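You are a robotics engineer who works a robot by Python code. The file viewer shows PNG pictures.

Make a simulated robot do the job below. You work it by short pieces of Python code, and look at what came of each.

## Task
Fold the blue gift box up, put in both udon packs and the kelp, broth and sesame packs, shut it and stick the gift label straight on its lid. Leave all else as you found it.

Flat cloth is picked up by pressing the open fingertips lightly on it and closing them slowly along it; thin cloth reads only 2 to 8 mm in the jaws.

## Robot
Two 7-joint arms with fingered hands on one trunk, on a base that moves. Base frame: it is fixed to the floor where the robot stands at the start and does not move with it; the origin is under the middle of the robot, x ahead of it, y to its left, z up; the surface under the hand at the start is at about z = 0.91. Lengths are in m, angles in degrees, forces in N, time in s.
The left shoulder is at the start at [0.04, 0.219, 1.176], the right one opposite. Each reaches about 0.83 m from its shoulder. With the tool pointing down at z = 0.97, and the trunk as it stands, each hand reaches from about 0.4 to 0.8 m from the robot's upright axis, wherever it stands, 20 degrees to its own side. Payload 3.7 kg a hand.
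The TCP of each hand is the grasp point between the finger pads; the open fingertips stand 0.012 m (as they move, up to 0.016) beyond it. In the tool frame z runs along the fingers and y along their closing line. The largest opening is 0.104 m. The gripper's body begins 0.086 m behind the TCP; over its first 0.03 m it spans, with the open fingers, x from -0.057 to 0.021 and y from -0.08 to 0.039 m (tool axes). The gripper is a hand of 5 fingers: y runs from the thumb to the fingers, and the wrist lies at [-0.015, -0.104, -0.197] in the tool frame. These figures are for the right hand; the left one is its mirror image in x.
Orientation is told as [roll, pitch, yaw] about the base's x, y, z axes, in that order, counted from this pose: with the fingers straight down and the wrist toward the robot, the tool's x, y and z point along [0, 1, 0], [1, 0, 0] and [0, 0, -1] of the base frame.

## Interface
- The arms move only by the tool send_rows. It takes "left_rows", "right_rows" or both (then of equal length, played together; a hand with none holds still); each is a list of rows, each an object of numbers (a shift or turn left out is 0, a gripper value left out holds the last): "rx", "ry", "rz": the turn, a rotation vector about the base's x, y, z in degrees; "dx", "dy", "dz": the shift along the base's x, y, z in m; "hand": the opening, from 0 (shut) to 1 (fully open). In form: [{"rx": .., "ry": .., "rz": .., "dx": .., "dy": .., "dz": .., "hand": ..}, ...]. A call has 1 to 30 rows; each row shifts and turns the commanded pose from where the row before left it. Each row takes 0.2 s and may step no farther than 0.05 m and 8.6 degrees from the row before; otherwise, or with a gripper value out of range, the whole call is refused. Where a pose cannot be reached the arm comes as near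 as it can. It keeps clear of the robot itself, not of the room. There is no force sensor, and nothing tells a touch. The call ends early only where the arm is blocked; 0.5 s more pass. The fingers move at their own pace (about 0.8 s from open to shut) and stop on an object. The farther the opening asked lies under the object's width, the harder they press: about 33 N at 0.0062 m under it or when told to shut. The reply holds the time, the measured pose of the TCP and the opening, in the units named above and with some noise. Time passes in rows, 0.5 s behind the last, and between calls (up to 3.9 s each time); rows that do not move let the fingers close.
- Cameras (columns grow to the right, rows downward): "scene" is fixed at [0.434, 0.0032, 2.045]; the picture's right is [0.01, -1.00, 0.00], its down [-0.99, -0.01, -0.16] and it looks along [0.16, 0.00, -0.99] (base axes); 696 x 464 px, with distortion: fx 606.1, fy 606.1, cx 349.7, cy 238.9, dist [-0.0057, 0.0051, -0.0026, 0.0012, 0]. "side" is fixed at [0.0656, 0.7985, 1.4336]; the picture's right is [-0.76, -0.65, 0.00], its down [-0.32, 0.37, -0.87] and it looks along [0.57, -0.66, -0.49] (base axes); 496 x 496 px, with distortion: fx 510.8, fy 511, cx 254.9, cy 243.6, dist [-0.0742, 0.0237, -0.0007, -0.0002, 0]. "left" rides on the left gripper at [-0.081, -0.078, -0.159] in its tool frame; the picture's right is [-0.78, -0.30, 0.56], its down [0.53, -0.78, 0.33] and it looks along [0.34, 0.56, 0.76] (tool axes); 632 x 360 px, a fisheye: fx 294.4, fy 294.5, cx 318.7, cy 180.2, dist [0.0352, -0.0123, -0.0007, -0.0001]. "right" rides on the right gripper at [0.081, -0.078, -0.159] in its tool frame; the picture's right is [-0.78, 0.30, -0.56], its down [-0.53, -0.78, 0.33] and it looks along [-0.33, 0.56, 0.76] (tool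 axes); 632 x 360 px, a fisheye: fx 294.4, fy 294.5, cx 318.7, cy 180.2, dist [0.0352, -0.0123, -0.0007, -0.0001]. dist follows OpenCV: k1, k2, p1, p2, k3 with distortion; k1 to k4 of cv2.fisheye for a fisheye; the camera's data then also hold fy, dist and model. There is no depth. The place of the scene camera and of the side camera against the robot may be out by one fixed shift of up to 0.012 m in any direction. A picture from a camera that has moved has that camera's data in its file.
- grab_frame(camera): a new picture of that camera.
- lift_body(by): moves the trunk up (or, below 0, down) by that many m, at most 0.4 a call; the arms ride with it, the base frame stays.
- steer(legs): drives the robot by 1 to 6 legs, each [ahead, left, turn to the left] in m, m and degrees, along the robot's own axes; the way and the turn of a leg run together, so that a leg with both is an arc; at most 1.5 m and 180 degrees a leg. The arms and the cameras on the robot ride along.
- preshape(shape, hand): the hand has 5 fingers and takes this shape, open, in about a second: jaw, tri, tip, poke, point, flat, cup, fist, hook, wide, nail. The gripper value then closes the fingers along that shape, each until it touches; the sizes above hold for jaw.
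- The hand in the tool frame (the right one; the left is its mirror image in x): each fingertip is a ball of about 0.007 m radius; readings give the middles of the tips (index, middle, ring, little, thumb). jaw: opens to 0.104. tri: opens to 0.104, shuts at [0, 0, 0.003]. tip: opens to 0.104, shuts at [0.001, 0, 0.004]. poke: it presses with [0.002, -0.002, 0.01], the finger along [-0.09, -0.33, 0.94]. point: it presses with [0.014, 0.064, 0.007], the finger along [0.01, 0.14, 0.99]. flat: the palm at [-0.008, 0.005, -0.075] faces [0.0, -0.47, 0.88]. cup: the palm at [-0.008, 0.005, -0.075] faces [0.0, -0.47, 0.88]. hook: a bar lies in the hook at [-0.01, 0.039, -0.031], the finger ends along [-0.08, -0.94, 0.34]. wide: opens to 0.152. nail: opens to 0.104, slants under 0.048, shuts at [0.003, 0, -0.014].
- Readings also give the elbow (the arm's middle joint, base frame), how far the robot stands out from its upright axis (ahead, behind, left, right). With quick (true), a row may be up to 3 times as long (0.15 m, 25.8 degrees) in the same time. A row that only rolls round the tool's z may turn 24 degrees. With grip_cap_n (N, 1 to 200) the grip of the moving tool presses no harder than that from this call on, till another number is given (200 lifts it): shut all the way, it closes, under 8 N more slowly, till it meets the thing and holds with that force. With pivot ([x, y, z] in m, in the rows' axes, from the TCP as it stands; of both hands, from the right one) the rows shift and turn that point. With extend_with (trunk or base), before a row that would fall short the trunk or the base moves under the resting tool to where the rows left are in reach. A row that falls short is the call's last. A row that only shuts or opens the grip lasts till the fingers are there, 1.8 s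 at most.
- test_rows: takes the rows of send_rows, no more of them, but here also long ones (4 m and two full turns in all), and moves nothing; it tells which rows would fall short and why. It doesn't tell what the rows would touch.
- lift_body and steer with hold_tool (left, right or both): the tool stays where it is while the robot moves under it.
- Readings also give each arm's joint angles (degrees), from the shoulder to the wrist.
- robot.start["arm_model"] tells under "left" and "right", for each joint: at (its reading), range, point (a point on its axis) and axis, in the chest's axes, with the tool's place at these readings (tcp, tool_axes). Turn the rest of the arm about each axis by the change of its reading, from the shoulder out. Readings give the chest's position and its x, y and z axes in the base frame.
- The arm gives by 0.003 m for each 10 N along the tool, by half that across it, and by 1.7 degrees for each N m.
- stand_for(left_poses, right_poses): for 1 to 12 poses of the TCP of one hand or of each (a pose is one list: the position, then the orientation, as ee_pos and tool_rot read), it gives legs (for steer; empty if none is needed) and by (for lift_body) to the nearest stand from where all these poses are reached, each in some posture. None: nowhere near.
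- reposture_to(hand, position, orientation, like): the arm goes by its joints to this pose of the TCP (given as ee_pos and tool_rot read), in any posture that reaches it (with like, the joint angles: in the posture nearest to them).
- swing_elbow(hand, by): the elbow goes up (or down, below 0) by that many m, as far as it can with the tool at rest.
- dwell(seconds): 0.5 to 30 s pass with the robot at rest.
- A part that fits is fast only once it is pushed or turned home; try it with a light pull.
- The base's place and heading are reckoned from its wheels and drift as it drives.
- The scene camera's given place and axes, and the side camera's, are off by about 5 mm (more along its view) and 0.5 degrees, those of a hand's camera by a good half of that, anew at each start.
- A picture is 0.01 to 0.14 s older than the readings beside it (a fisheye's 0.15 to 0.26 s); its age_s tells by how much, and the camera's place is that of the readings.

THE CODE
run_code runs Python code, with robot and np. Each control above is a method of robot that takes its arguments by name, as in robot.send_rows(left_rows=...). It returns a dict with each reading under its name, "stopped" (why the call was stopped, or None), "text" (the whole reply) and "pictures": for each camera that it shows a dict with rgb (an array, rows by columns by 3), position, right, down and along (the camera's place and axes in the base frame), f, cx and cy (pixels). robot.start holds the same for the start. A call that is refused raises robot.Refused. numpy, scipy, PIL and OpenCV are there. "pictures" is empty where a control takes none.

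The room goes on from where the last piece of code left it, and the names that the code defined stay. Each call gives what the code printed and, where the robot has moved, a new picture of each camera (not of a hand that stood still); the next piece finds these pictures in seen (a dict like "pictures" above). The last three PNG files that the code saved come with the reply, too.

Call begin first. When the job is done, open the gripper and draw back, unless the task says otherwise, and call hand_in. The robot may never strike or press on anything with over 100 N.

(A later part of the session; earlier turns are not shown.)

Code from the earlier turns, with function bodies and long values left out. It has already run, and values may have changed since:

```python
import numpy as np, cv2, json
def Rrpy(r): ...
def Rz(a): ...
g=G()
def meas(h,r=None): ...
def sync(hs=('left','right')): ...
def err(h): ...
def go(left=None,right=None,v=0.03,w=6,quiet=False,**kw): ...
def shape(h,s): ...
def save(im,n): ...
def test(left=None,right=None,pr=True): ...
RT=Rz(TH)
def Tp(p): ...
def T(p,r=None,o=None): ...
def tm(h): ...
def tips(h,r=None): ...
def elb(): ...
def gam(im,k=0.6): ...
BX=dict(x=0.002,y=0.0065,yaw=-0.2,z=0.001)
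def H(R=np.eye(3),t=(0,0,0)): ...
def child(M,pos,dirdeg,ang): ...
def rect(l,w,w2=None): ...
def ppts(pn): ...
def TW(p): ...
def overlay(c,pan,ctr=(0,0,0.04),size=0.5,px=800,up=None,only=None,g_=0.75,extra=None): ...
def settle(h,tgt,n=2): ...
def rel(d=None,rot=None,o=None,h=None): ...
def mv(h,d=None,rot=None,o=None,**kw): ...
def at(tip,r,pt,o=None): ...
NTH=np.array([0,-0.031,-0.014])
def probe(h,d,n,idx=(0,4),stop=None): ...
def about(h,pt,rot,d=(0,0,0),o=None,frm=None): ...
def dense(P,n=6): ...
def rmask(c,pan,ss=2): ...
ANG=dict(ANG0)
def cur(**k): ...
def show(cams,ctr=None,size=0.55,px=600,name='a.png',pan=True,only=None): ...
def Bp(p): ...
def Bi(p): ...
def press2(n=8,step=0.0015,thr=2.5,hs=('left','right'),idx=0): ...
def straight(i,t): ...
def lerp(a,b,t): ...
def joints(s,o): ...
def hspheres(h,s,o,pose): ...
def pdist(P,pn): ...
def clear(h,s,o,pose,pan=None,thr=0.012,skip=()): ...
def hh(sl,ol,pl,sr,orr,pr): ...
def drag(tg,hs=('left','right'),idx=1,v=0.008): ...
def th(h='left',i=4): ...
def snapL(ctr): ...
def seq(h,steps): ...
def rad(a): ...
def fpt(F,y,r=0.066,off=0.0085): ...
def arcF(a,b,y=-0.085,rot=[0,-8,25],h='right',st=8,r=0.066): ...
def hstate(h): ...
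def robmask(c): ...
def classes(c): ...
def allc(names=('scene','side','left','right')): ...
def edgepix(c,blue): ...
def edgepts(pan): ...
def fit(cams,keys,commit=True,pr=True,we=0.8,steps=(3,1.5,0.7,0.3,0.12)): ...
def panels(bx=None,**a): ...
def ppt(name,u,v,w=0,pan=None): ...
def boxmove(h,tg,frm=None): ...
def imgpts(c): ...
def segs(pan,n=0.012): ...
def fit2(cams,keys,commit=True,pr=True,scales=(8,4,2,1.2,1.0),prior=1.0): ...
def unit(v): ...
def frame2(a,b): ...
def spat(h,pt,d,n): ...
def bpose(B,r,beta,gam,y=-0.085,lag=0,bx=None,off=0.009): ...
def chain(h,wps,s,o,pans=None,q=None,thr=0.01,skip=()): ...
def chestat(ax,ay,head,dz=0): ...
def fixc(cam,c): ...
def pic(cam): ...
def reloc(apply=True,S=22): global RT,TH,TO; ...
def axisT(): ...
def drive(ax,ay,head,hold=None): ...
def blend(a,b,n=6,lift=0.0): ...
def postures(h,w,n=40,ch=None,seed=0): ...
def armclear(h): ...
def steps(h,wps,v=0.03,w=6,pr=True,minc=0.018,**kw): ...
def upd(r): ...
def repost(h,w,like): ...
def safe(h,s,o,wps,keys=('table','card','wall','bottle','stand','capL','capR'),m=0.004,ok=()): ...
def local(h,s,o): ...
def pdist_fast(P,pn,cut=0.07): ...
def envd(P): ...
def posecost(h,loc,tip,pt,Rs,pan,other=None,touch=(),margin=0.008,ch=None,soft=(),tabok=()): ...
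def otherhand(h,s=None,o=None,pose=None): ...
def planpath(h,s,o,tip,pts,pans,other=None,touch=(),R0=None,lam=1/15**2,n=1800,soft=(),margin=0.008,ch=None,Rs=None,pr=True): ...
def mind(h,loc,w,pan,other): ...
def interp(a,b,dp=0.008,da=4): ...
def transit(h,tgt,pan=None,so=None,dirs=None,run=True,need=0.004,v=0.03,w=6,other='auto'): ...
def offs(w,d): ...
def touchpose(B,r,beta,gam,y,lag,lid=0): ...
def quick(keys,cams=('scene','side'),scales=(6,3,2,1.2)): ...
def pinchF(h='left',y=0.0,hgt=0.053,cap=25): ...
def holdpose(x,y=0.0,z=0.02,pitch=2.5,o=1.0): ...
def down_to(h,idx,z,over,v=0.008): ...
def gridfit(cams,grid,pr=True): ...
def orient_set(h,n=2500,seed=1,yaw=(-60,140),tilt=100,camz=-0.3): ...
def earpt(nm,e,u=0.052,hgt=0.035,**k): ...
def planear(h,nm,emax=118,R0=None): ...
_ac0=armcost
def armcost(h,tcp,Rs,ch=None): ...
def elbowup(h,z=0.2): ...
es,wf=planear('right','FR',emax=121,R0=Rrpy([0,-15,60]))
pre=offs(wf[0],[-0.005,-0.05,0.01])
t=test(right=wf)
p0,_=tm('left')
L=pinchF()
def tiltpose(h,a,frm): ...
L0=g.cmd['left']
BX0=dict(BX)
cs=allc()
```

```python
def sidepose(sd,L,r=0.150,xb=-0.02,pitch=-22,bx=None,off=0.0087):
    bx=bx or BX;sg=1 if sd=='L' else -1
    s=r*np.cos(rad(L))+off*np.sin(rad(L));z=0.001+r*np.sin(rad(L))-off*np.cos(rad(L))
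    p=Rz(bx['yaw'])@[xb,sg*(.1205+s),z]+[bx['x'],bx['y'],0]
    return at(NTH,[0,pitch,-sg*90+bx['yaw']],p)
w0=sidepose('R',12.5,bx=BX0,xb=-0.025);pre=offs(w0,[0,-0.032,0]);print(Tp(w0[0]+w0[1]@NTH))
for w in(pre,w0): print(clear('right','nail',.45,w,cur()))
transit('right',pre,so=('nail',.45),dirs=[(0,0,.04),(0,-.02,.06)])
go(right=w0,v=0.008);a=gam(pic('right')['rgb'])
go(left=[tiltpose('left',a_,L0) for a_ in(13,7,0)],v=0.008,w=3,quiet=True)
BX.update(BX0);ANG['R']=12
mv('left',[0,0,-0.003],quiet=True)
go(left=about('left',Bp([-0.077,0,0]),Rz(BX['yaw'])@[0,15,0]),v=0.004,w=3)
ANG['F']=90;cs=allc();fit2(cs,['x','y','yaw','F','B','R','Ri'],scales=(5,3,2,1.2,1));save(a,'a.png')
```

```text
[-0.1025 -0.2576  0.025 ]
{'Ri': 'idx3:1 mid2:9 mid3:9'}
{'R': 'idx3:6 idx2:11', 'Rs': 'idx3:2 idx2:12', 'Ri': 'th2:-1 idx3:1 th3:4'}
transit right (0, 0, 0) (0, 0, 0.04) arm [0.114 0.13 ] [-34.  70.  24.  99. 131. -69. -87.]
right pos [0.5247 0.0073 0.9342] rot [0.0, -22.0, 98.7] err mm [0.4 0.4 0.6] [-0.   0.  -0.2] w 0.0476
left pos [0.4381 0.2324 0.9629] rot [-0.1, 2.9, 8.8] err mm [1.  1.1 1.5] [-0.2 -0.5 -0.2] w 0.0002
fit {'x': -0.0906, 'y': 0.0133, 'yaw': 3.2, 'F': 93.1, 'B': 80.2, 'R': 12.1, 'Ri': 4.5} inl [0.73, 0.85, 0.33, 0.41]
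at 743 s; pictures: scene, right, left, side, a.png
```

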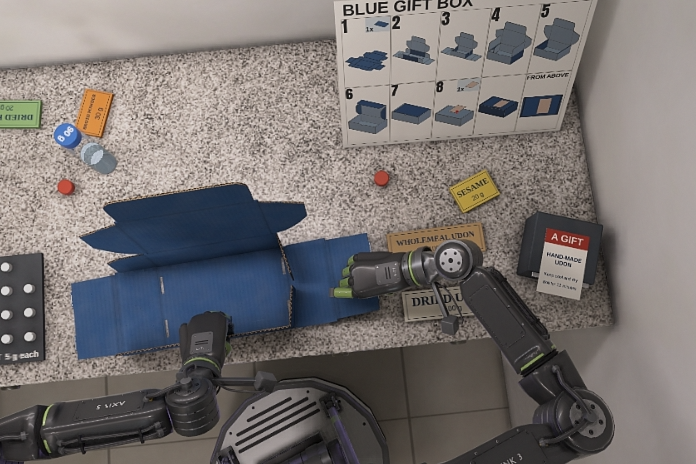

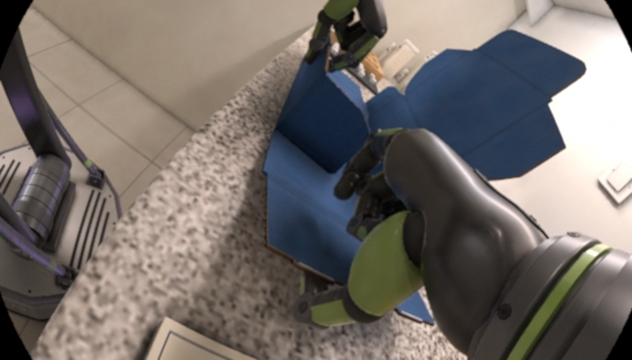

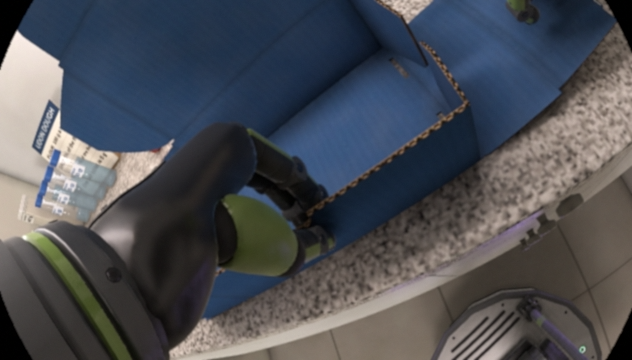

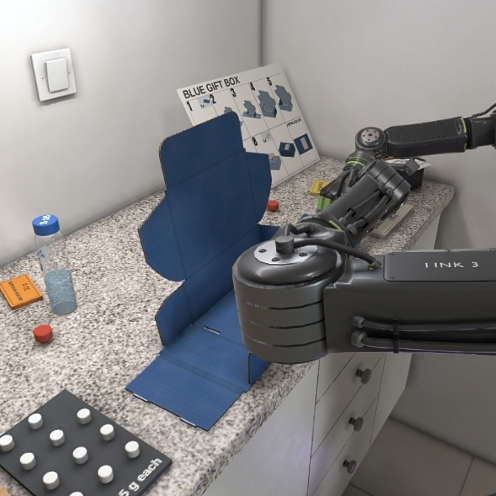

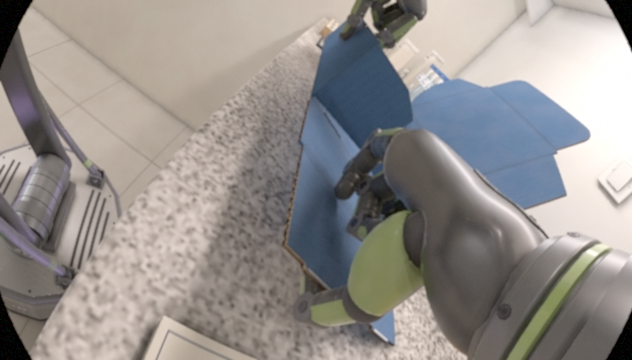

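```python
go(left=(None,None,0.35),grip_cap_n=200,quiet=True);upd(robot.dwell(seconds=0.5))
go(left=rel([-0.005,0,0.05],h='left'),v=0.01,quiet=True);shape('left','jaw')
def hold(h,y,x=0.002,over=0.007):
    L=at([0,0.0585,0.004],[0,3,BX['yaw']],Bp([x,y,0.018]),1.0);print(clear(h,'jaw',1,L,cur()))
    go(**{h:offs(L,[0,0,0.075])},quiet=True);go(**{h:L},v=0.012,quiet=True);settle(h,L);g.ez[h]=(err(h)[0]@RT)[2]
    down_to(h,1,0.0105,over)
cs=quick(['x','y','yaw','F','R'],('scene','side','right'),scales=(4,2,1.2))
hold('left',0.045)
cs=allc();fit2(cs,['x','y','yaw','F','B','R'],scales=(3,2,1.2,1))
Ls=[16,24,34,46,58,70,80,88,92]
wps=[sidepose('R',a) for a in Ls]
for a,w in zip(Ls[::2],wps[::2]): print(a,clear('right','nail',.45,w,cur(R=a,Ri=0,FR=90,BR=90),thr=0.008),hh('jaw',1,meas('left'),'nail',.45,w))
t=test(right=wps)
```

```text
fit {'x': -0.0902, 'y': 0.0155, 'yaw': 3.2, 'F': 85.4, 'R': 11.6} inl [0.72, 0.68, 0.39]
{'base': 'mid3:9 idx3:10', 'F': 'th1:1 th2:2', 'table': 'mid3:11 idx3:12'}
left down [-0.0908  0.0734  0.0119] [1.4 0.4 8.2]
fit {'x': -0.0887, 'y': 0.0149, 'yaw': 3.0, 'F': 87.5, 'B': 80.6, 'R': 12.4} inl [0.69, 0.81, 0.46, 0.44]
16 {'Ri': 'th3:-0 th2:4'} (179, 'cam', 'idx1')
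34 {'Ri': 'th3:-0 th2:8'} (150, 'cam', 'idx1')
58 {'Ri': 'th3:-0'} (112, 'cam', 'idx1')
80 {'Ri': 'th3:-0'} (86, 'cam', 'idx2')
92 {'Ri': 'th3:-0'} (80, 'cam', 'idx2')
every row is in reach
right fingertips at the last pose, as now bent (base frame): [[0.502, 0.176, 1.085], [0.519, 0.134, 1.104], [0.536, 0.131, 1.109], [0.547, 0.13, 1.114], [0.511, 0.119, 1.063]]
at 766 s; pictures: scene, left, side
```

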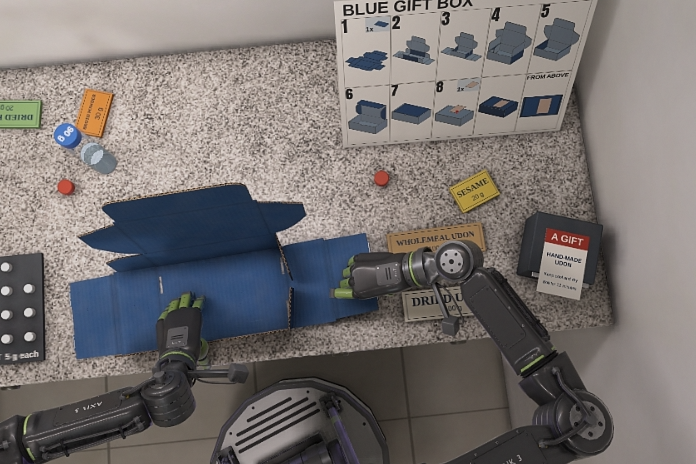

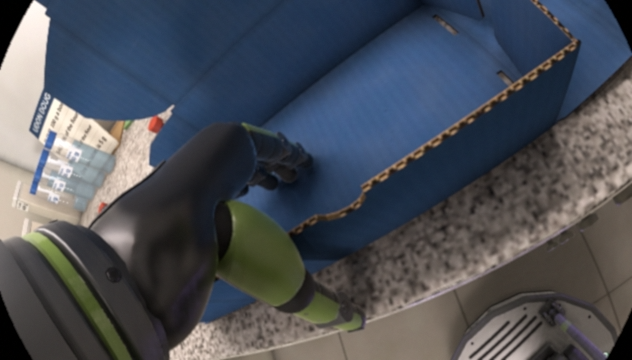

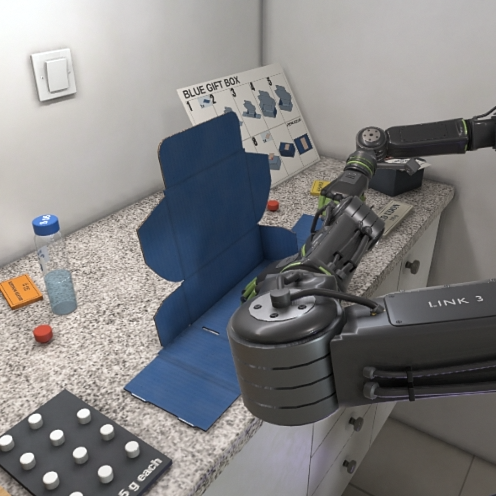

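```python
steps('right',wps[:5],v=0.02,w=5)
ANG['R']=58
cs=quick(['R','x','y','yaw','Ri','Rs'])
show(cs+[pic('right'),pic('left')])
```

```text
[-27.  74.  16. 102. 134. -63. -84.] [-0.34 -0.51  0.23] (np.float64(0.123), np.float64(0.131)) [ 0.8 -0.5  1.4] [ 0.2 -0.1 -0.3]
[-28.  75.  19. 104. 133. -63. -80.] [-0.34 -0.52  0.23] (np.float64(0.143), np.float64(0.131)) [ 0.1 -0.9  0.5] [ 0.1 -0.1 -0.2]
[-28.  77.  22. 107. 133. -62. -77.] [-0.33 -0.51  0.24] (np.float64(0.167), np.float64(0.13)) [-0.1  1.   1.1] [ 0.1 -0.1 -0.3]
[-27.  79.  22. 110. 134. -60. -72.] [-0.32 -0.51  0.26] (np.float64(0.191), np.float64(0.13)) [-0.2 -0.5  1.1] [ 0.1 -0.1 -0.3]
[-24.  85.  19. 113. 137. -55. -69.] [-0.31 -0.51  0.28] (np.float64(0.213), np.float64(0.132)) [-0.2  0.1 -0. ] [ 0.  -0.1 -0.3]
fit {'R': 45.8, 'x': -0.0888, 'y': 0.0154, 'yaw': 3.3, 'Ri': 14.8, 'Rs': 10.4} inl [0.69, 0.84]
at 776 s; pictures: scene, right, left, side, a.png
```

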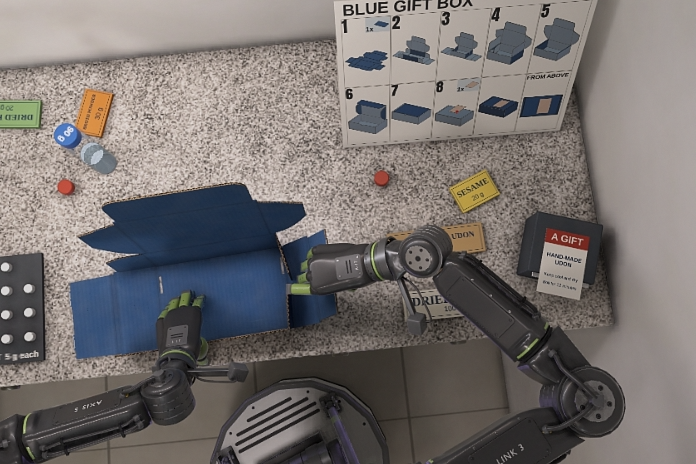

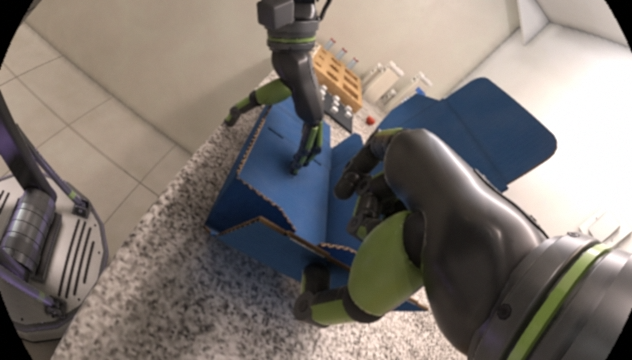

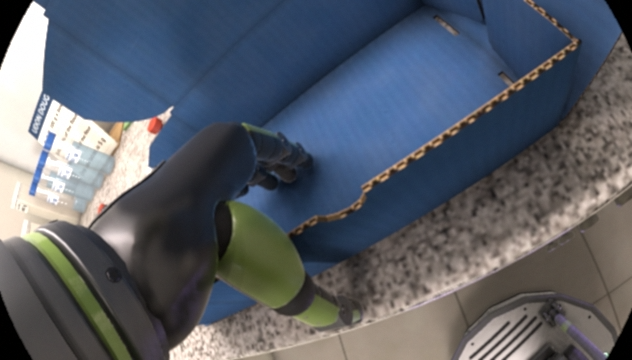

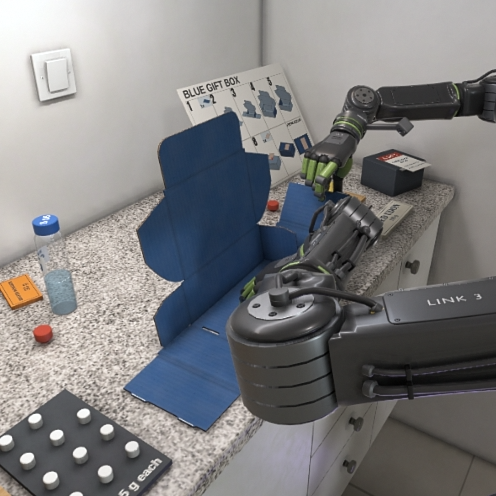

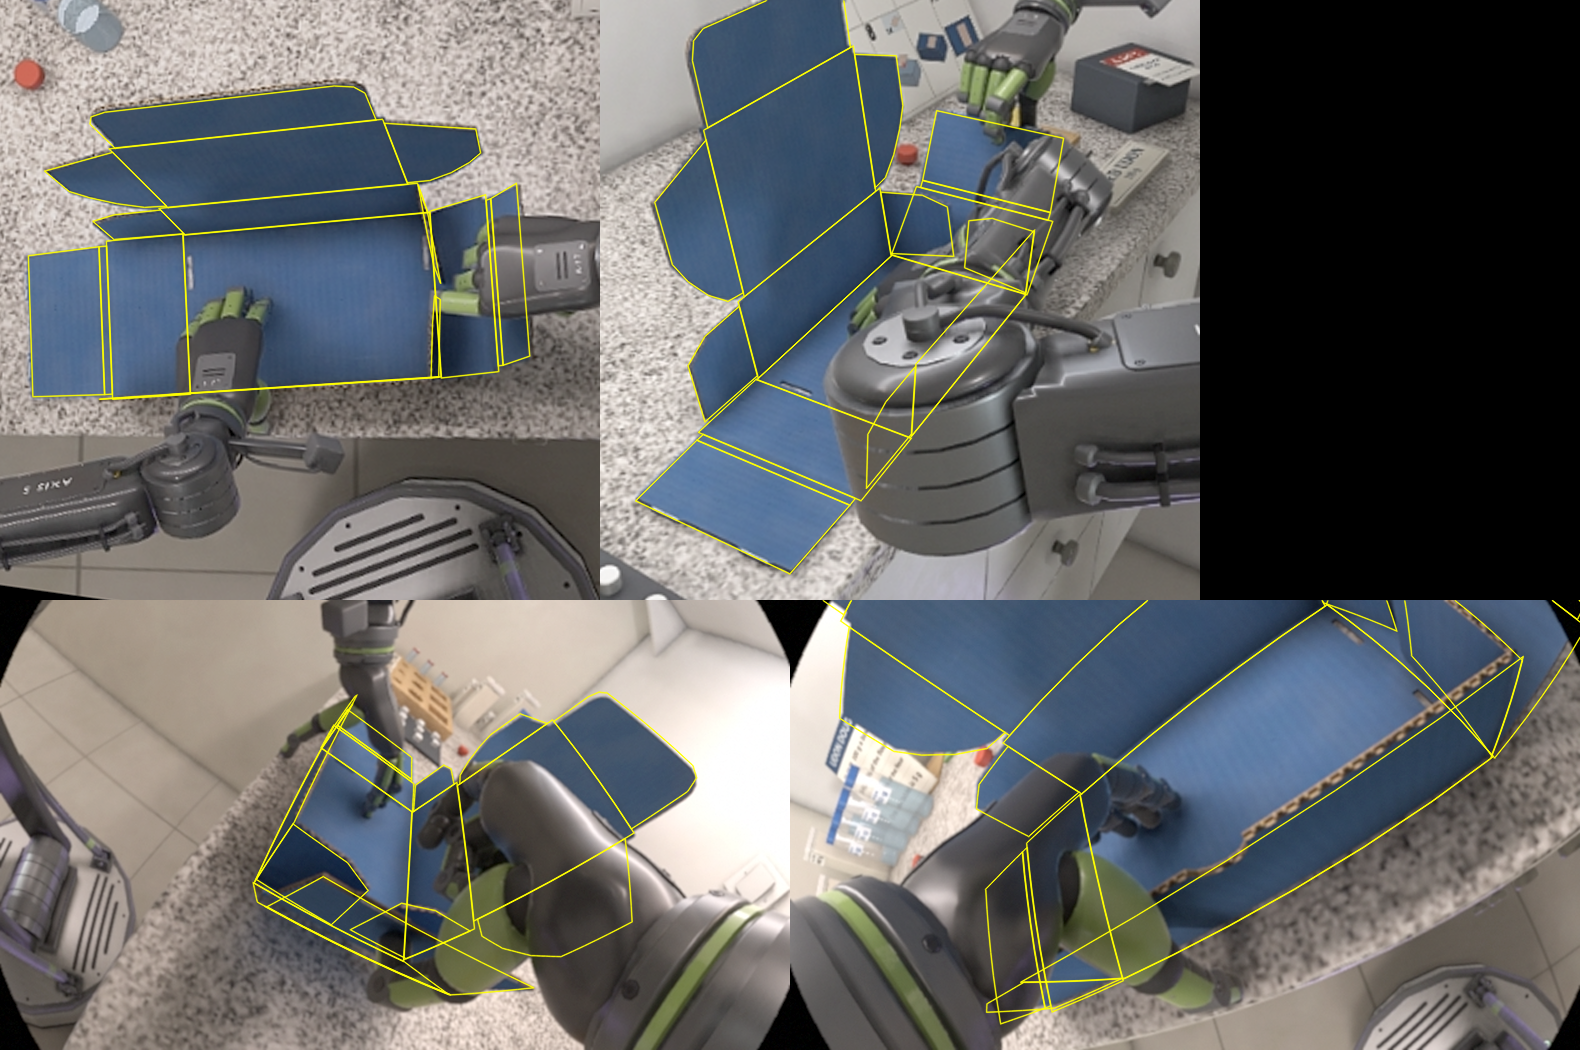

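```python
steps('right',wps[5:7],v=0.02,w=5)
ANG['R']=64;ANG['Rs']=14;ANG['Ri']=20
cs=quick(['R','x','y','yaw','Ri','Rs','FR','BR'])
show(cs+[pic('right'),pic('left')]);print(clear('right','nail',0.45,meas('right'),cur()))
```

```text
[-23.  94.  15. 115. 145. -47. -72.] [-0.29 -0.5   0.33] (np.float64(0.228), np.float64(0.14)) [-0.6 -0.7  0.5] [-0.   0.  -0.4]
[-31. 101.  20. 117. 152. -41. -74.] [-0.27 -0.49  0.36] (np.float64(0.236), np.float64(0.154)) [0.3 1.4 0.1] [-0.1 -0.  -0.2]
fit {'R': 68.6, 'x': -0.0884, 'y': 0.0153, 'yaw': 3.4, 'Ri': 16.0, 'Rs': 8.0, 'FR': 90.9, 'BR': 84.9} inl [0.65, 0.86]
{'Ri': 'th3:-3'}
at 784 s; pictures: scene, right, side, a.png
```

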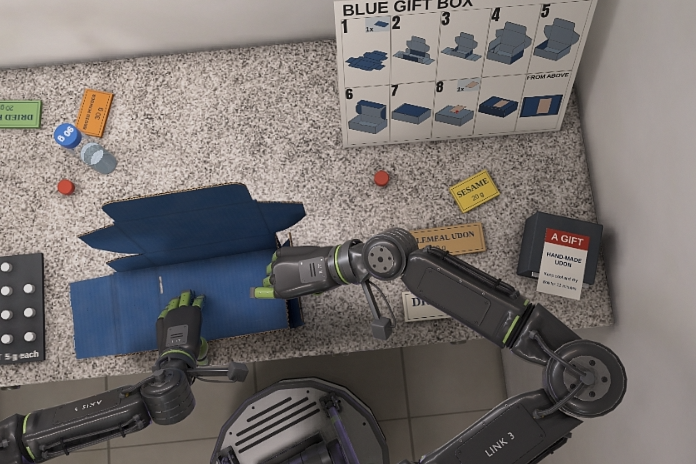

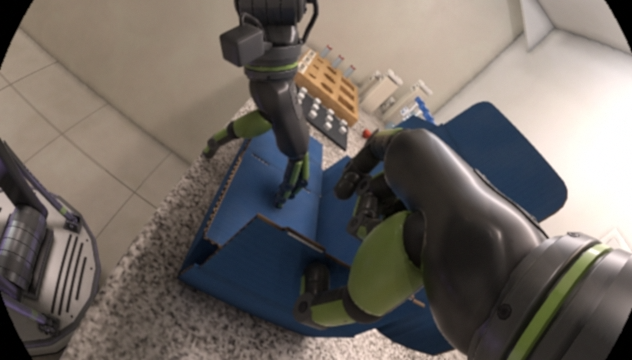

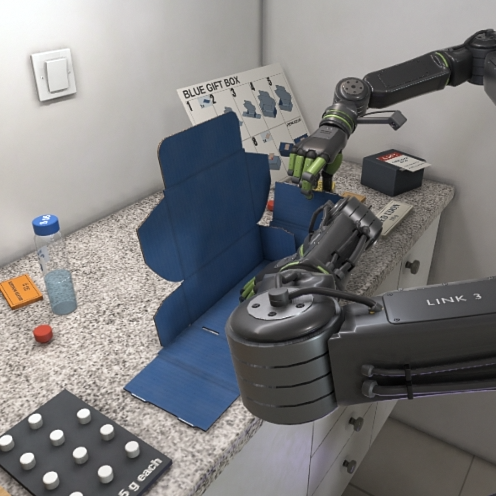

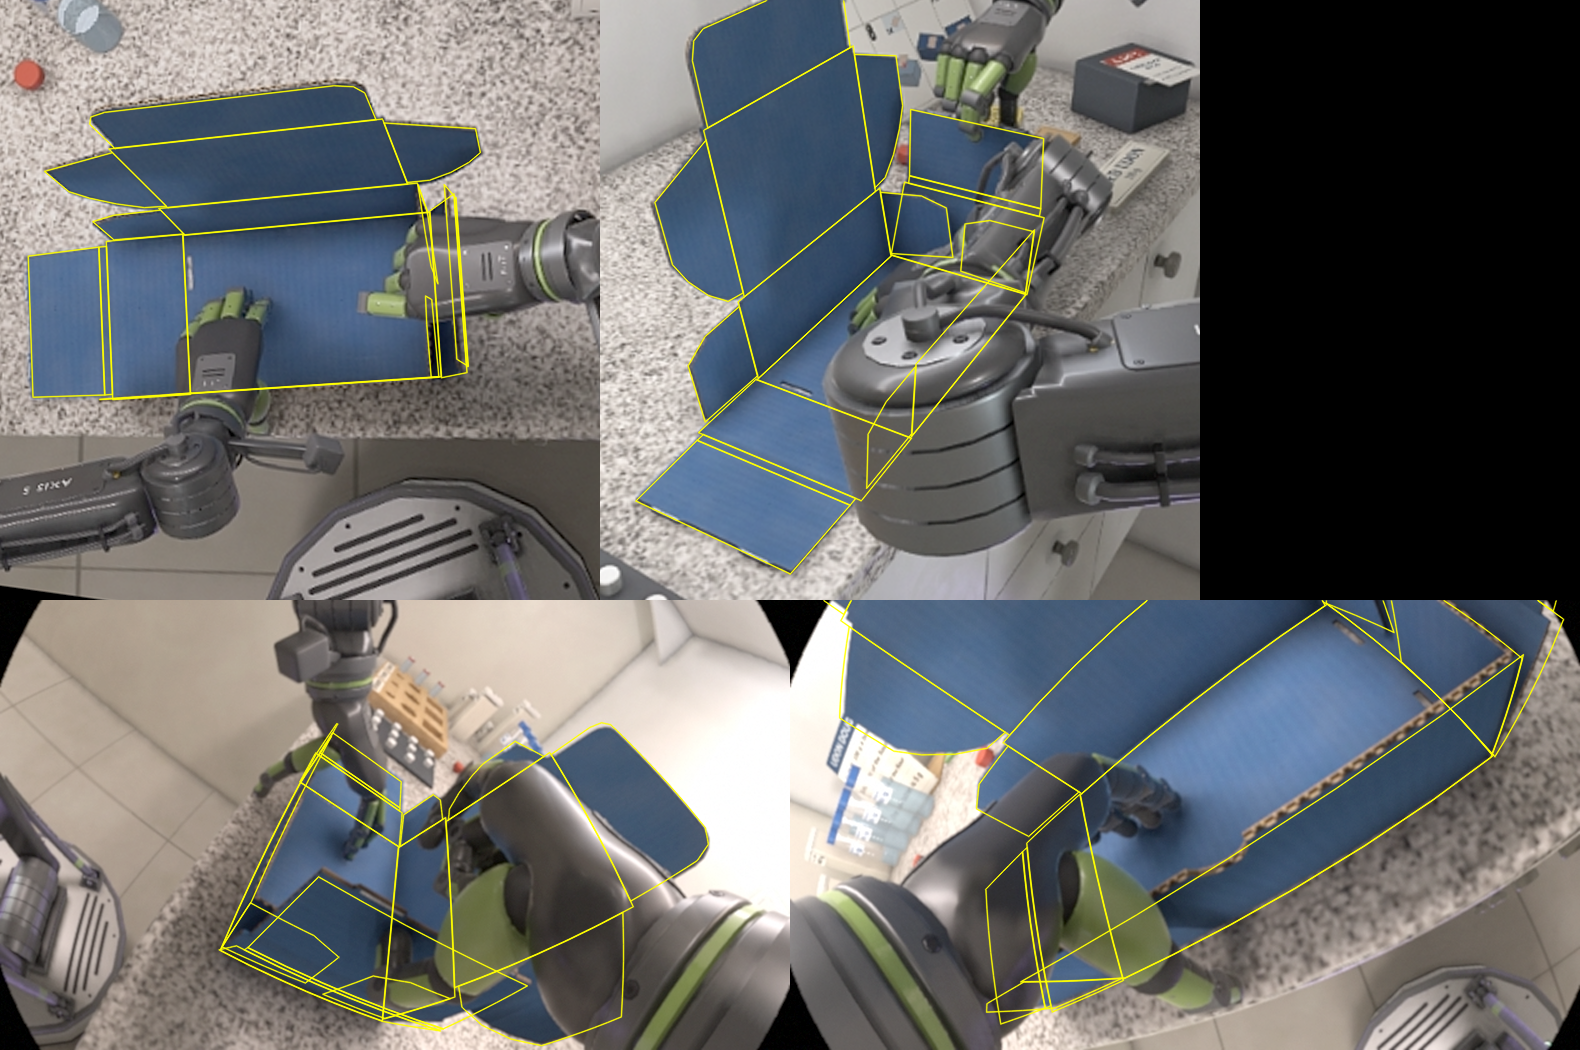

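```python
def rollpt(sd,phi,r=0.062,xb=-0.02,off=0.0087,W=90,fr=0.5):
    pan=cur(**{sd:W,sd+'s':phi*fr,sd+'i':phi*(1-fr)})
    v=xb if sd=='R' else -xb
    return ppt(sd+'i',r,v,-off,pan),pan
print(Bi(ppt('Ri',0.06,-0.02,-0.0087)), Bi(tips('right')[4]))
wps=[]
for W,phi in [(78,26),(88,28),(90,45),(90,65),(90,85)]:
    p,pan=rollpt('R',phi,W=W)
    w=at(NTH,[0,-22,90+BX['yaw']],p);wps.append(w)
    print(W,phi,Bi(p).round(3),clear('right','nail',0.45,w,pan,thr=0.01),hh('jaw',1,meas('left'),'nail',0.45,w))
print(test(right=wps))
```

```text
[-0.02   -0.1572  0.1427] [-0.0223 -0.1555  0.1468]
78 26 [-0.02  -0.13   0.149] {'Ri': 'th3:-0'} (81, 'cam', 'idx2')
88 28 [-0.02  -0.102  0.147] {'Ri': 'th3:-0'} (74, 'palm', 'idx2')
90 45 [-0.02  -0.08   0.137] {'Ri': 'th3:-0'} (53, 'palm', 'idx2')
90 65 [-0.02  -0.064  0.121] {'Ri': 'th3:0 th2:8'} (32, 'palm', 'idx2')
90 85 [-0.02  -0.054  0.1  ] {'Ri': 'th3:-0 th2:-0'} (13, 'palm', 'idx2')
every row is in reach
right fingertips at the last pose, as now bent (base frame): [[0.49, 0.246, 1.034], [0.508, 0.203, 1.052], [0.525, 0.2, 1.058], [0.536, 0.199, 1.063], [0.5, 0.189, 1.012]]
every row is in reach
right fingertips at the last pose, as now bent (base frame): [[0.49, 0.246, 1.034], [0.508, 0.203, 1.052], [0.525, 0.2, 1.058], [0.536, 0.199, 1.063], [0.5, 0.189, 1.012]]
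at 787 s; pictures: scene, side
```

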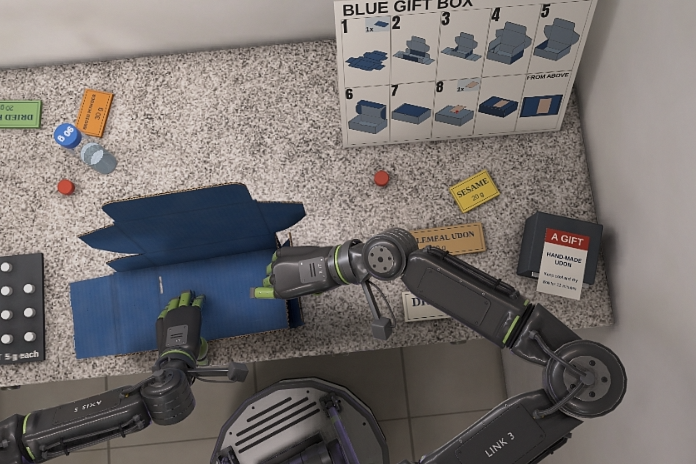

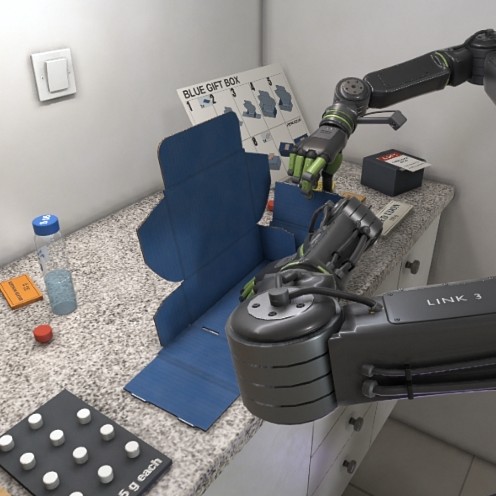

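```python
steps('right',wps[:3],v=0.015,w=5)
ANG['R']=89;ANG['Rs']=20;ANG['Ri']=25;ANG['BR']=90
cs=quick(['R','x','y','yaw','Ri','Rs','FR','BR','B','F'])
show(cs+[pic('right'),pic('left')],size=0.4);print(clear('right','nail',0.45,meas('right'),cur()))
```

```text
[-41. 105.  31. 117. 153. -37. -73.] [-0.25 -0.47  0.36] (np.float64(0.239), np.float64(0.167)) [-0.4 -0.6  1.3] [-0.   0.2  0. ]
[-46. 110.  34. 118. 156. -32. -74.] [-0.23 -0.46  0.38] (np.float64(0.238), np.float64(0.186)) [0.1 0.1 1.4] [-0.   0.2  0. ]
[-51. 114.  37. 118. 158. -27. -75.] [-0.22 -0.44  0.39] (np.float64(0.228), np.float64(0.203)) [-0.1 -1.5 -0.9] [-0.1 -0.  -0.2]
fit {'R': 90.4, 'x': -0.0893, 'y': 0.0152, 'yaw': 3.2, 'Ri': 26.4, 'Rs': 20.0, 'FR': 89.2, 'BR': 93.2, 'B': 80.4, 'F': 103.0} inl [0.68, 0.84]
{'Ri': 'th3:3'}
at 795 s; pictures: scene, right, left, side, a.png
```

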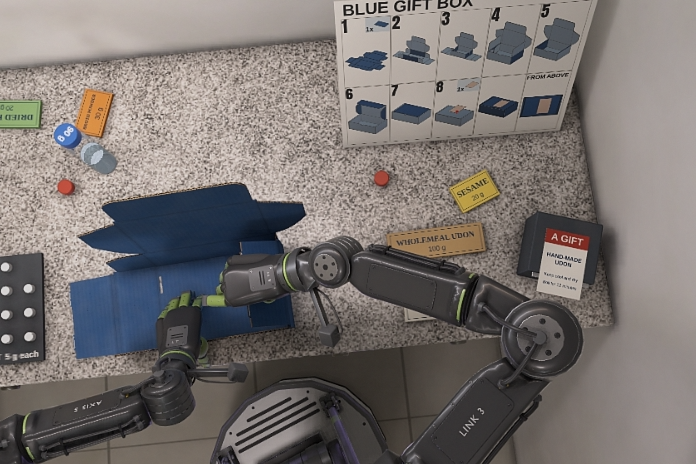

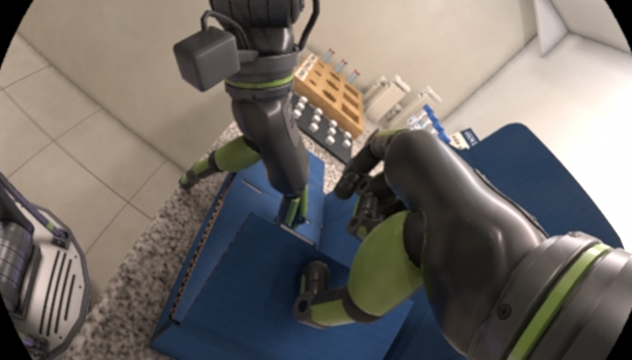

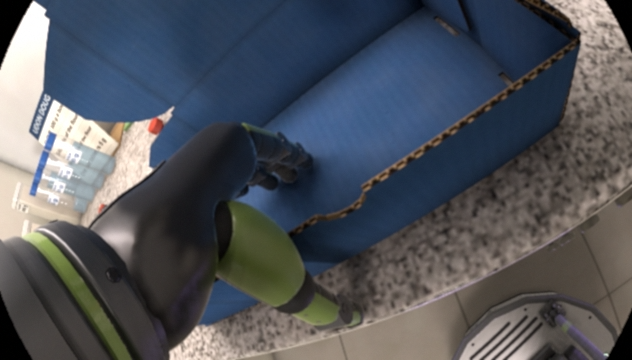

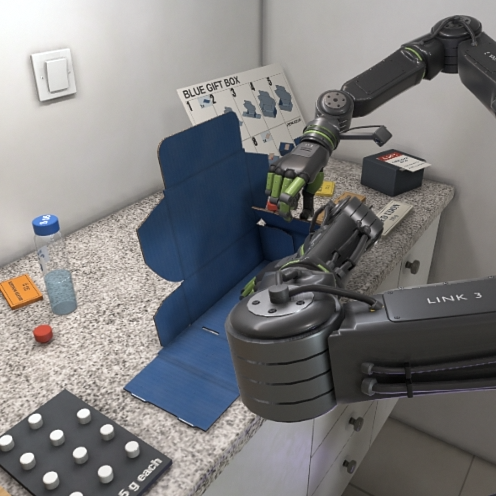

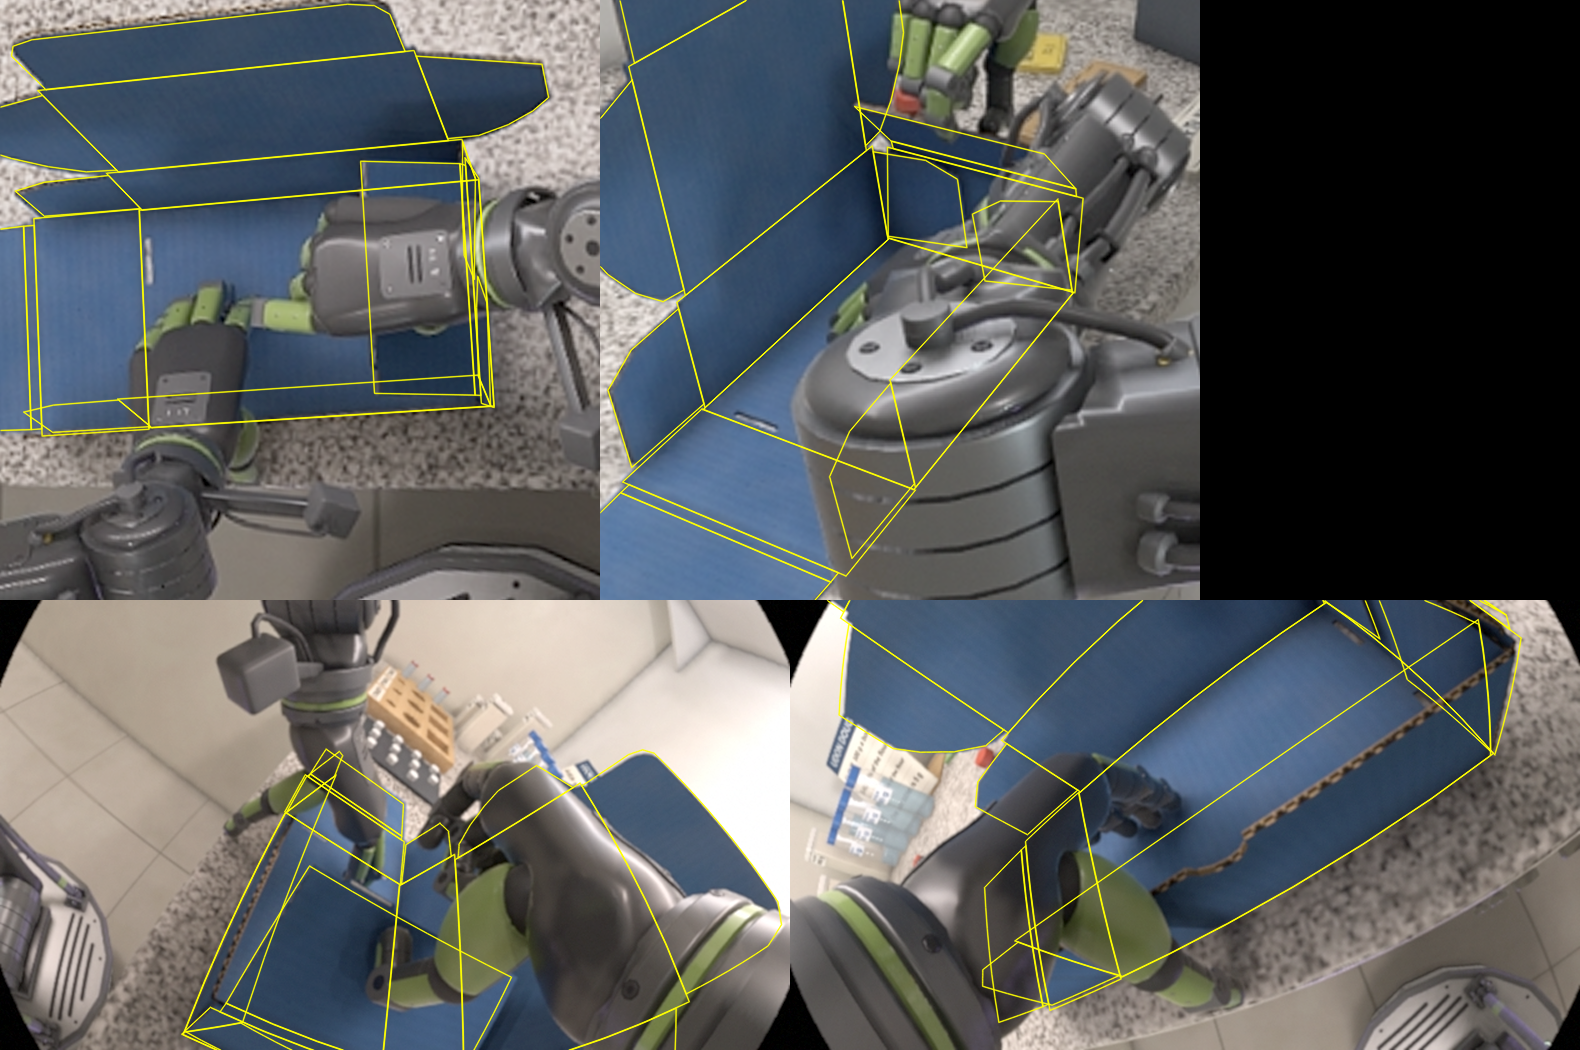

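```python
ANG['F']=87
steps('right',wps[3:4],v=0.015,w=5)
robot.dwell(seconds=3)
ANG['Rs']=30;ANG['Ri']=35
cs=quick(['R','Ri','Rs','B'])
back=[wps[2],wps[1],wps[0],sidepose('R',76,r=0.152),sidepose('R',66,r=0.155)]
steps('right',back,v=0.02,w=5,pr=False)
ANG['R']=62;ANG['Rs']=12;ANG['Ri']=18
cs=quick(['R','x','y','yaw','Ri','Rs','FR','BR','B'])
show(cs+[pic('right'),pic('left')],size=0.4);print(clear('right','nail',0.45,meas('right'),cur()))
```

```text
[-57. 117.  41. 117. 160. -23. -78.] [-0.2  -0.42  0.38] (np.float64(0.211), np.float64(0.218)) [0.1 1.2 0.7] [-0.1 -0.  -0.2]
fit {'R': 91.4, 'Ri': 32.6, 'Rs': 32.0, 'B': 80.5} inl [0.69, 0.85]
fit {'R': 61.7, 'x': -0.089, 'y': 0.0154, 'yaw': 3.3, 'Ri': 17.4, 'Rs': 25.7, 'FR': 92.0, 'BR': 90.9, 'B': 80.6} inl [0.64, 0.86]
{'Ri': 'idx3:5'}
at 803 s; pictures: scene, right, side, a.png
```

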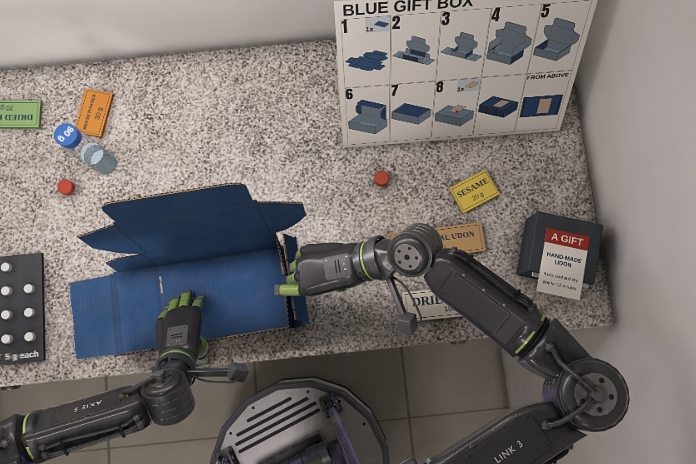

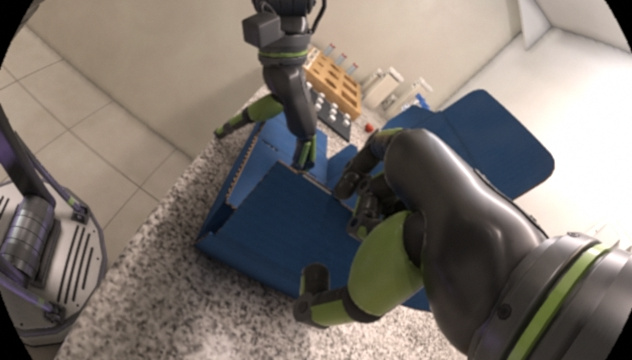

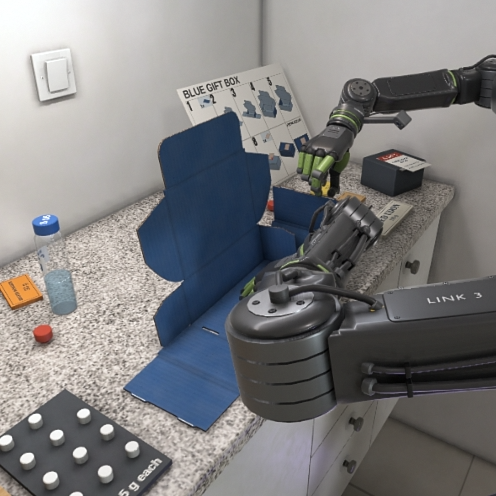

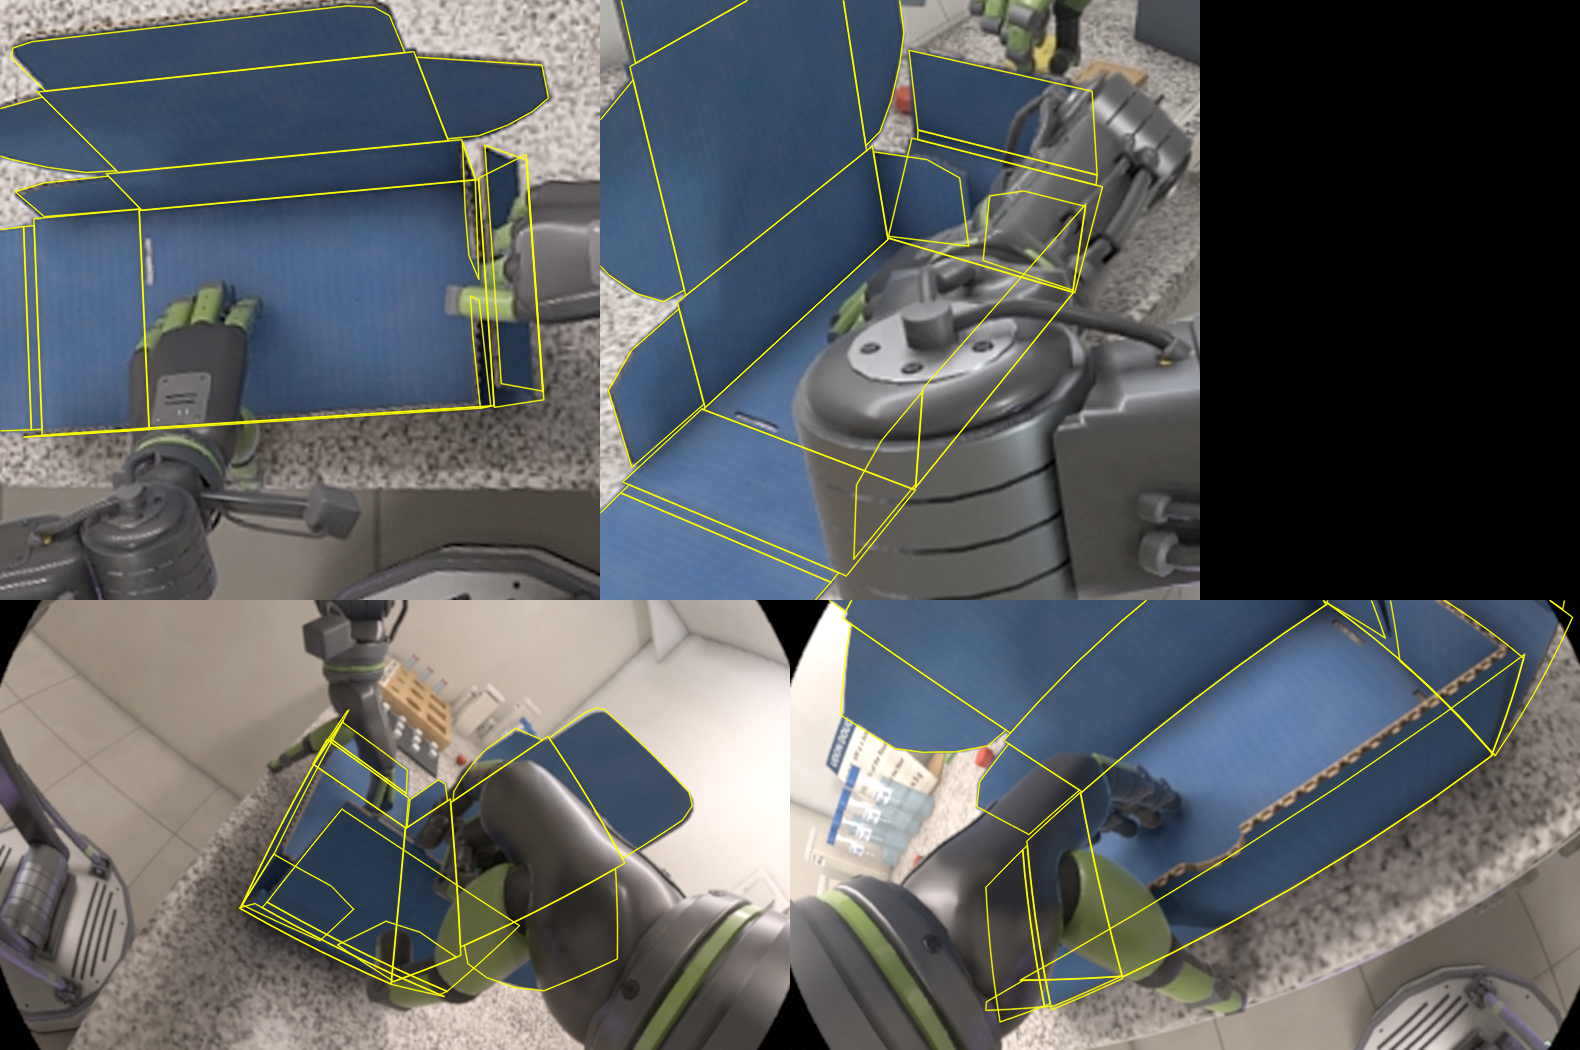

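```python
go(right=rel([0,-0.01,0.05],h='right'),quiet=True)
shape('right','jaw')
for o in [1,.8,.6,.4,.2,.1,0]:
    J=joints('jaw',o);print(o,np.round(J[1][2],4),np.round(J[1][1],4),np.round(J[1][0],4),np.round(J[4][2],4),np.round(J[4][1],4))
from scipy.optimize import brentq
def jawtips(o):
    J=joints('jaw',o);f=np.array(J[1][2],float);t=np.array(J[4][2],float);f[0]=0;t[0]=0;return f,t
def rollpose(sd,W,phi,r=0.062,zt=None,pitch=-35,o=0.735,xb=-0.013,off=0.0085,st=0.009,fr=0.5):
    sg=1 if sd=='L' else -1
    p,pan=rollpt(sd,phi,r=r,xb=xb,off=off,W=W,fr=fr);pb=Bi(p)
    if zt is not None:
        d=np.array([(.1205+st)-sg*pb[1],pb[2]-zt])
        o=brentq(lambda o:np.linalg.norm(np.subtract(*jawtips(o)))-np.hypot(*d),0,1)
        f,t=jawtips(o);e=f-t
        pitch=-np.degrees(np.arctan2(d[1],d[0]))-np.degrees(np.arctan2(e[2],e[1]))
    f,t=jawtips(o)
    w=at(f,[0,pitch,-sg*90+BX['yaw']],p,o)
    tb=Bi(Tp(w[0]+w[1]@t))
    return w,pan,(round(sg*pb[1]-.1205,4),round(pb[2],4)),(round(sg*tb[1]-.1205,4),round(tb[2],4)),round(pitch,1),round(o,3)
plan=[dict(W=62,phi=43,off=0.022),dict(W=76,phi=44),dict(W=90,phi=48),dict(W=90,phi=65),dict(W=90,phi=80),dict(W=90,phi=92,zt=0.036),dict(W=90,phi=105,zt=0.04),dict(W=90,phi=120,zt=0.04),dict(W=90,phi=135,zt=0.038),dict(W=90,phi=150,zt=0.032),dict(W=90,phi=165,zt=0.027,r=0.058),dict(W=90,phi=180,zt=0.024,r=0.056)]
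wps=[]
for k in plan:
    w,pan,a,b,pt,o=rollpose('R',**k);wps.append(w)
    print(k,a,b,pt,o,clear('right','jaw',o,w,pan,thr=0.006),hh('jaw',1,meas('left'),'jaw',o,w))
print(test(right=wps))
```

```text
1 [-0.0105  0.059   0.004 ] [-0.01   0.066 -0.014] [-0.01   0.064 -0.043] [ 0.    -0.06   0.002] [ 0.001 -0.057 -0.02 ]
0.8 [-0.0105  0.0487  0.004 ] [-0.01   0.058 -0.012] [-0.01    0.0603 -0.0407] [ 0.     -0.0495  0.0023] [ 0.001  -0.0513 -0.0193]
0.6 [-0.0105  0.0383  0.004 ] [-0.01  0.05 -0.01] [-0.01    0.0567 -0.0383] [ 0.     -0.039   0.0027] [ 0.001  -0.0457 -0.0187]
0.4 [-0.0105  0.028   0.004 ] [-0.01   0.042 -0.008] [-0.01   0.053 -0.036] [ 0.     -0.0285  0.003 ] [ 0.001 -0.04  -0.018]
0.2 [-0.0105  0.0175  0.004 ] [-0.01    0.0315 -0.008 ] [-0.01    0.0445 -0.0345] [ 0.     -0.0183  0.003 ] [ 0.001 -0.029 -0.019]
0.1 [-0.0105  0.0122  0.004 ] [-0.01    0.0262 -0.008 ] [-0.01    0.0402 -0.0338] [ 0.     -0.0131  0.003 ] [ 0.001  -0.0235 -0.0195]
0 [-0.0105  0.007   0.004 ] [-0.01   0.021 -0.008] [-0.01   0.036 -0.033] [ 0.    -0.008  0.003] [ 0.001 -0.018 -0.02 ]
{'W': 62, 'phi': 43, 'off': 0.022} (np.float64(0.0432), np.float64(0.1443)) (np.float64(0.119), np.float64(0.0931)) -35 0.735 {} (141, 'cam', 'idx3')
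{'W': 76, 'phi': 44} (np.float64(-0.0056), np.float64(0.1435)) (np.float64(0.0701), np.float64(0.0924)) -35 0.735 {'Ri': 'mid3:0 idx3:1 ring3:3'} (111, 'cam', 'idx2')
{'W': 90, 'phi': 48} (np.float64(-0.0436), np.float64(0.1351)) (np.float64(0.0321), np.float64(0.084)) -35 0.735 {'Ri': 'mid3:0 idx3:1 ring3:4'} (96, 'cam', 'idx2')
{'W': 90, 'phi': 65} (np.float64(-0.0569), np.float64(0.1207)) (np.float64(0.0189), np.float64(0.0695)) -35 0.735 {'Ri': 'mid3:0 idx3:1 ring3:4'} (81, 'palm', 'idx3')
{'W': 90, 'phi': 80} (np.float64(-0.0647), np.float64(0.1053)) (np.float64(0.011), np.float64(0.0541)) -35 0.735 {'R': 'th3:2', 'Ri': 'mid3:0 idx3:0 ring3:4'} (72, 'palm', 'idx3')
{'W': 90, 'phi': 92, 'zt': 0.036} (np.float64(-0.068), np.float64(0.0919)) (np.float64(0.009), np.float64(0.036)) -36.9 0.771 {'FR': 'th3:5', 'R': 'th3:0', 'Ri': 'mid3:0 idx3:0 ring3:3'} (69, 'palm', 'idx3')
{'W': 90, 'phi': 105, 'zt': 0.04} (np.float64(-0.0684), np.float64(0.077)) (np.float64(0.009), np.float64(0.04)) -26.5 0.681 {'FR': 'th3:5', 'R': 'th3:0', 'Ri': 'mid3:0 idx3:0 ring3:3'} (68, 'palm', 'mid2')
{'W': 90, 'phi': 120, 'zt': 0.04} (np.float64(-0.0649), np.float64(0.0604)) (np.float64(0.009), np.float64(0.04)) -16.4 0.593 {'FR': 'th3:5', 'R': 'th3:0', 'Ri': 'idx3:0 mid3:0 ring3:3'} (67, 'palm', 'mid2')
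{'W': 90, 'phi': 135, 'zt': 0.038} (np.float64(-0.0572), np.float64(0.0452)) (np.float64(0.009), np.float64(0.038)) -7.2 0.497 {'FR': 'th3:5', 'R': 'th3:0', 'Ri': 'idx3:0 mid3:0 ring3:2'} (66, 'palm', 'mid1')
{'W': 90, 'phi': 150, 'zt': 0.032} (np.float64(-0.0461), np.float64(0.0326)) (np.float64(0.009), np.float64(0.032)) -1.7 0.386 {'FR': 'th3:5', 'R': 'th3:0', 'Ri': 'mid3:0 idx3:0 ring3:2'} (71, 'idx1', 'mid1')
{'W': 90, 'phi': 165, 'zt': 0.027, 'r': 0.058} (np.float64(-0.0312), np.float64(0.0272)) (np.float64(0.009), np.float64(0.027)) -1.7 0.242 {'FR': 'th3:5', 'R': 'th3:0', 'Ri': 'idx3:0 mid3:0 ring3:1'} (84, 'idx1', 'mid1')
{'W': 90, 'phi': 180, 'zt': 0.024, 'r': 0.056} (np.float64(-0.0165), np.float64(0.024)) (np.float64(0.009), np.float64(0.024)) -2.2 0.101 {'FR': 'idx3:4 mid3:4 th3:5', 'BR': 'ring3:6', 'R': 'th3:0', 'Ri': 'mid3:0 idx3:0 ring3:1'} (98, 'idx1', 'mid1')
every row is in reach
right fingertips at the last pose, as now bent (base frame): [[0.503, 0.184, 0.937], [0.519, 0.189, 0.937], [0.536, 0.193, 0.941], [0.551, 0.192, 0.959], [0.529, 0.07, 0.934]]
every row is in reach
right fingertips at the last pose, as now bent (base frame): [[0.503, 0.184, 0.937], [0.519, 0.189, 0.937], [0.536, 0.193, 0.941], [0.551, 0.192, 0.959], [0.529, 0.07, 0.934]]
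at 806 s; pictures: scene, right, left, side
```

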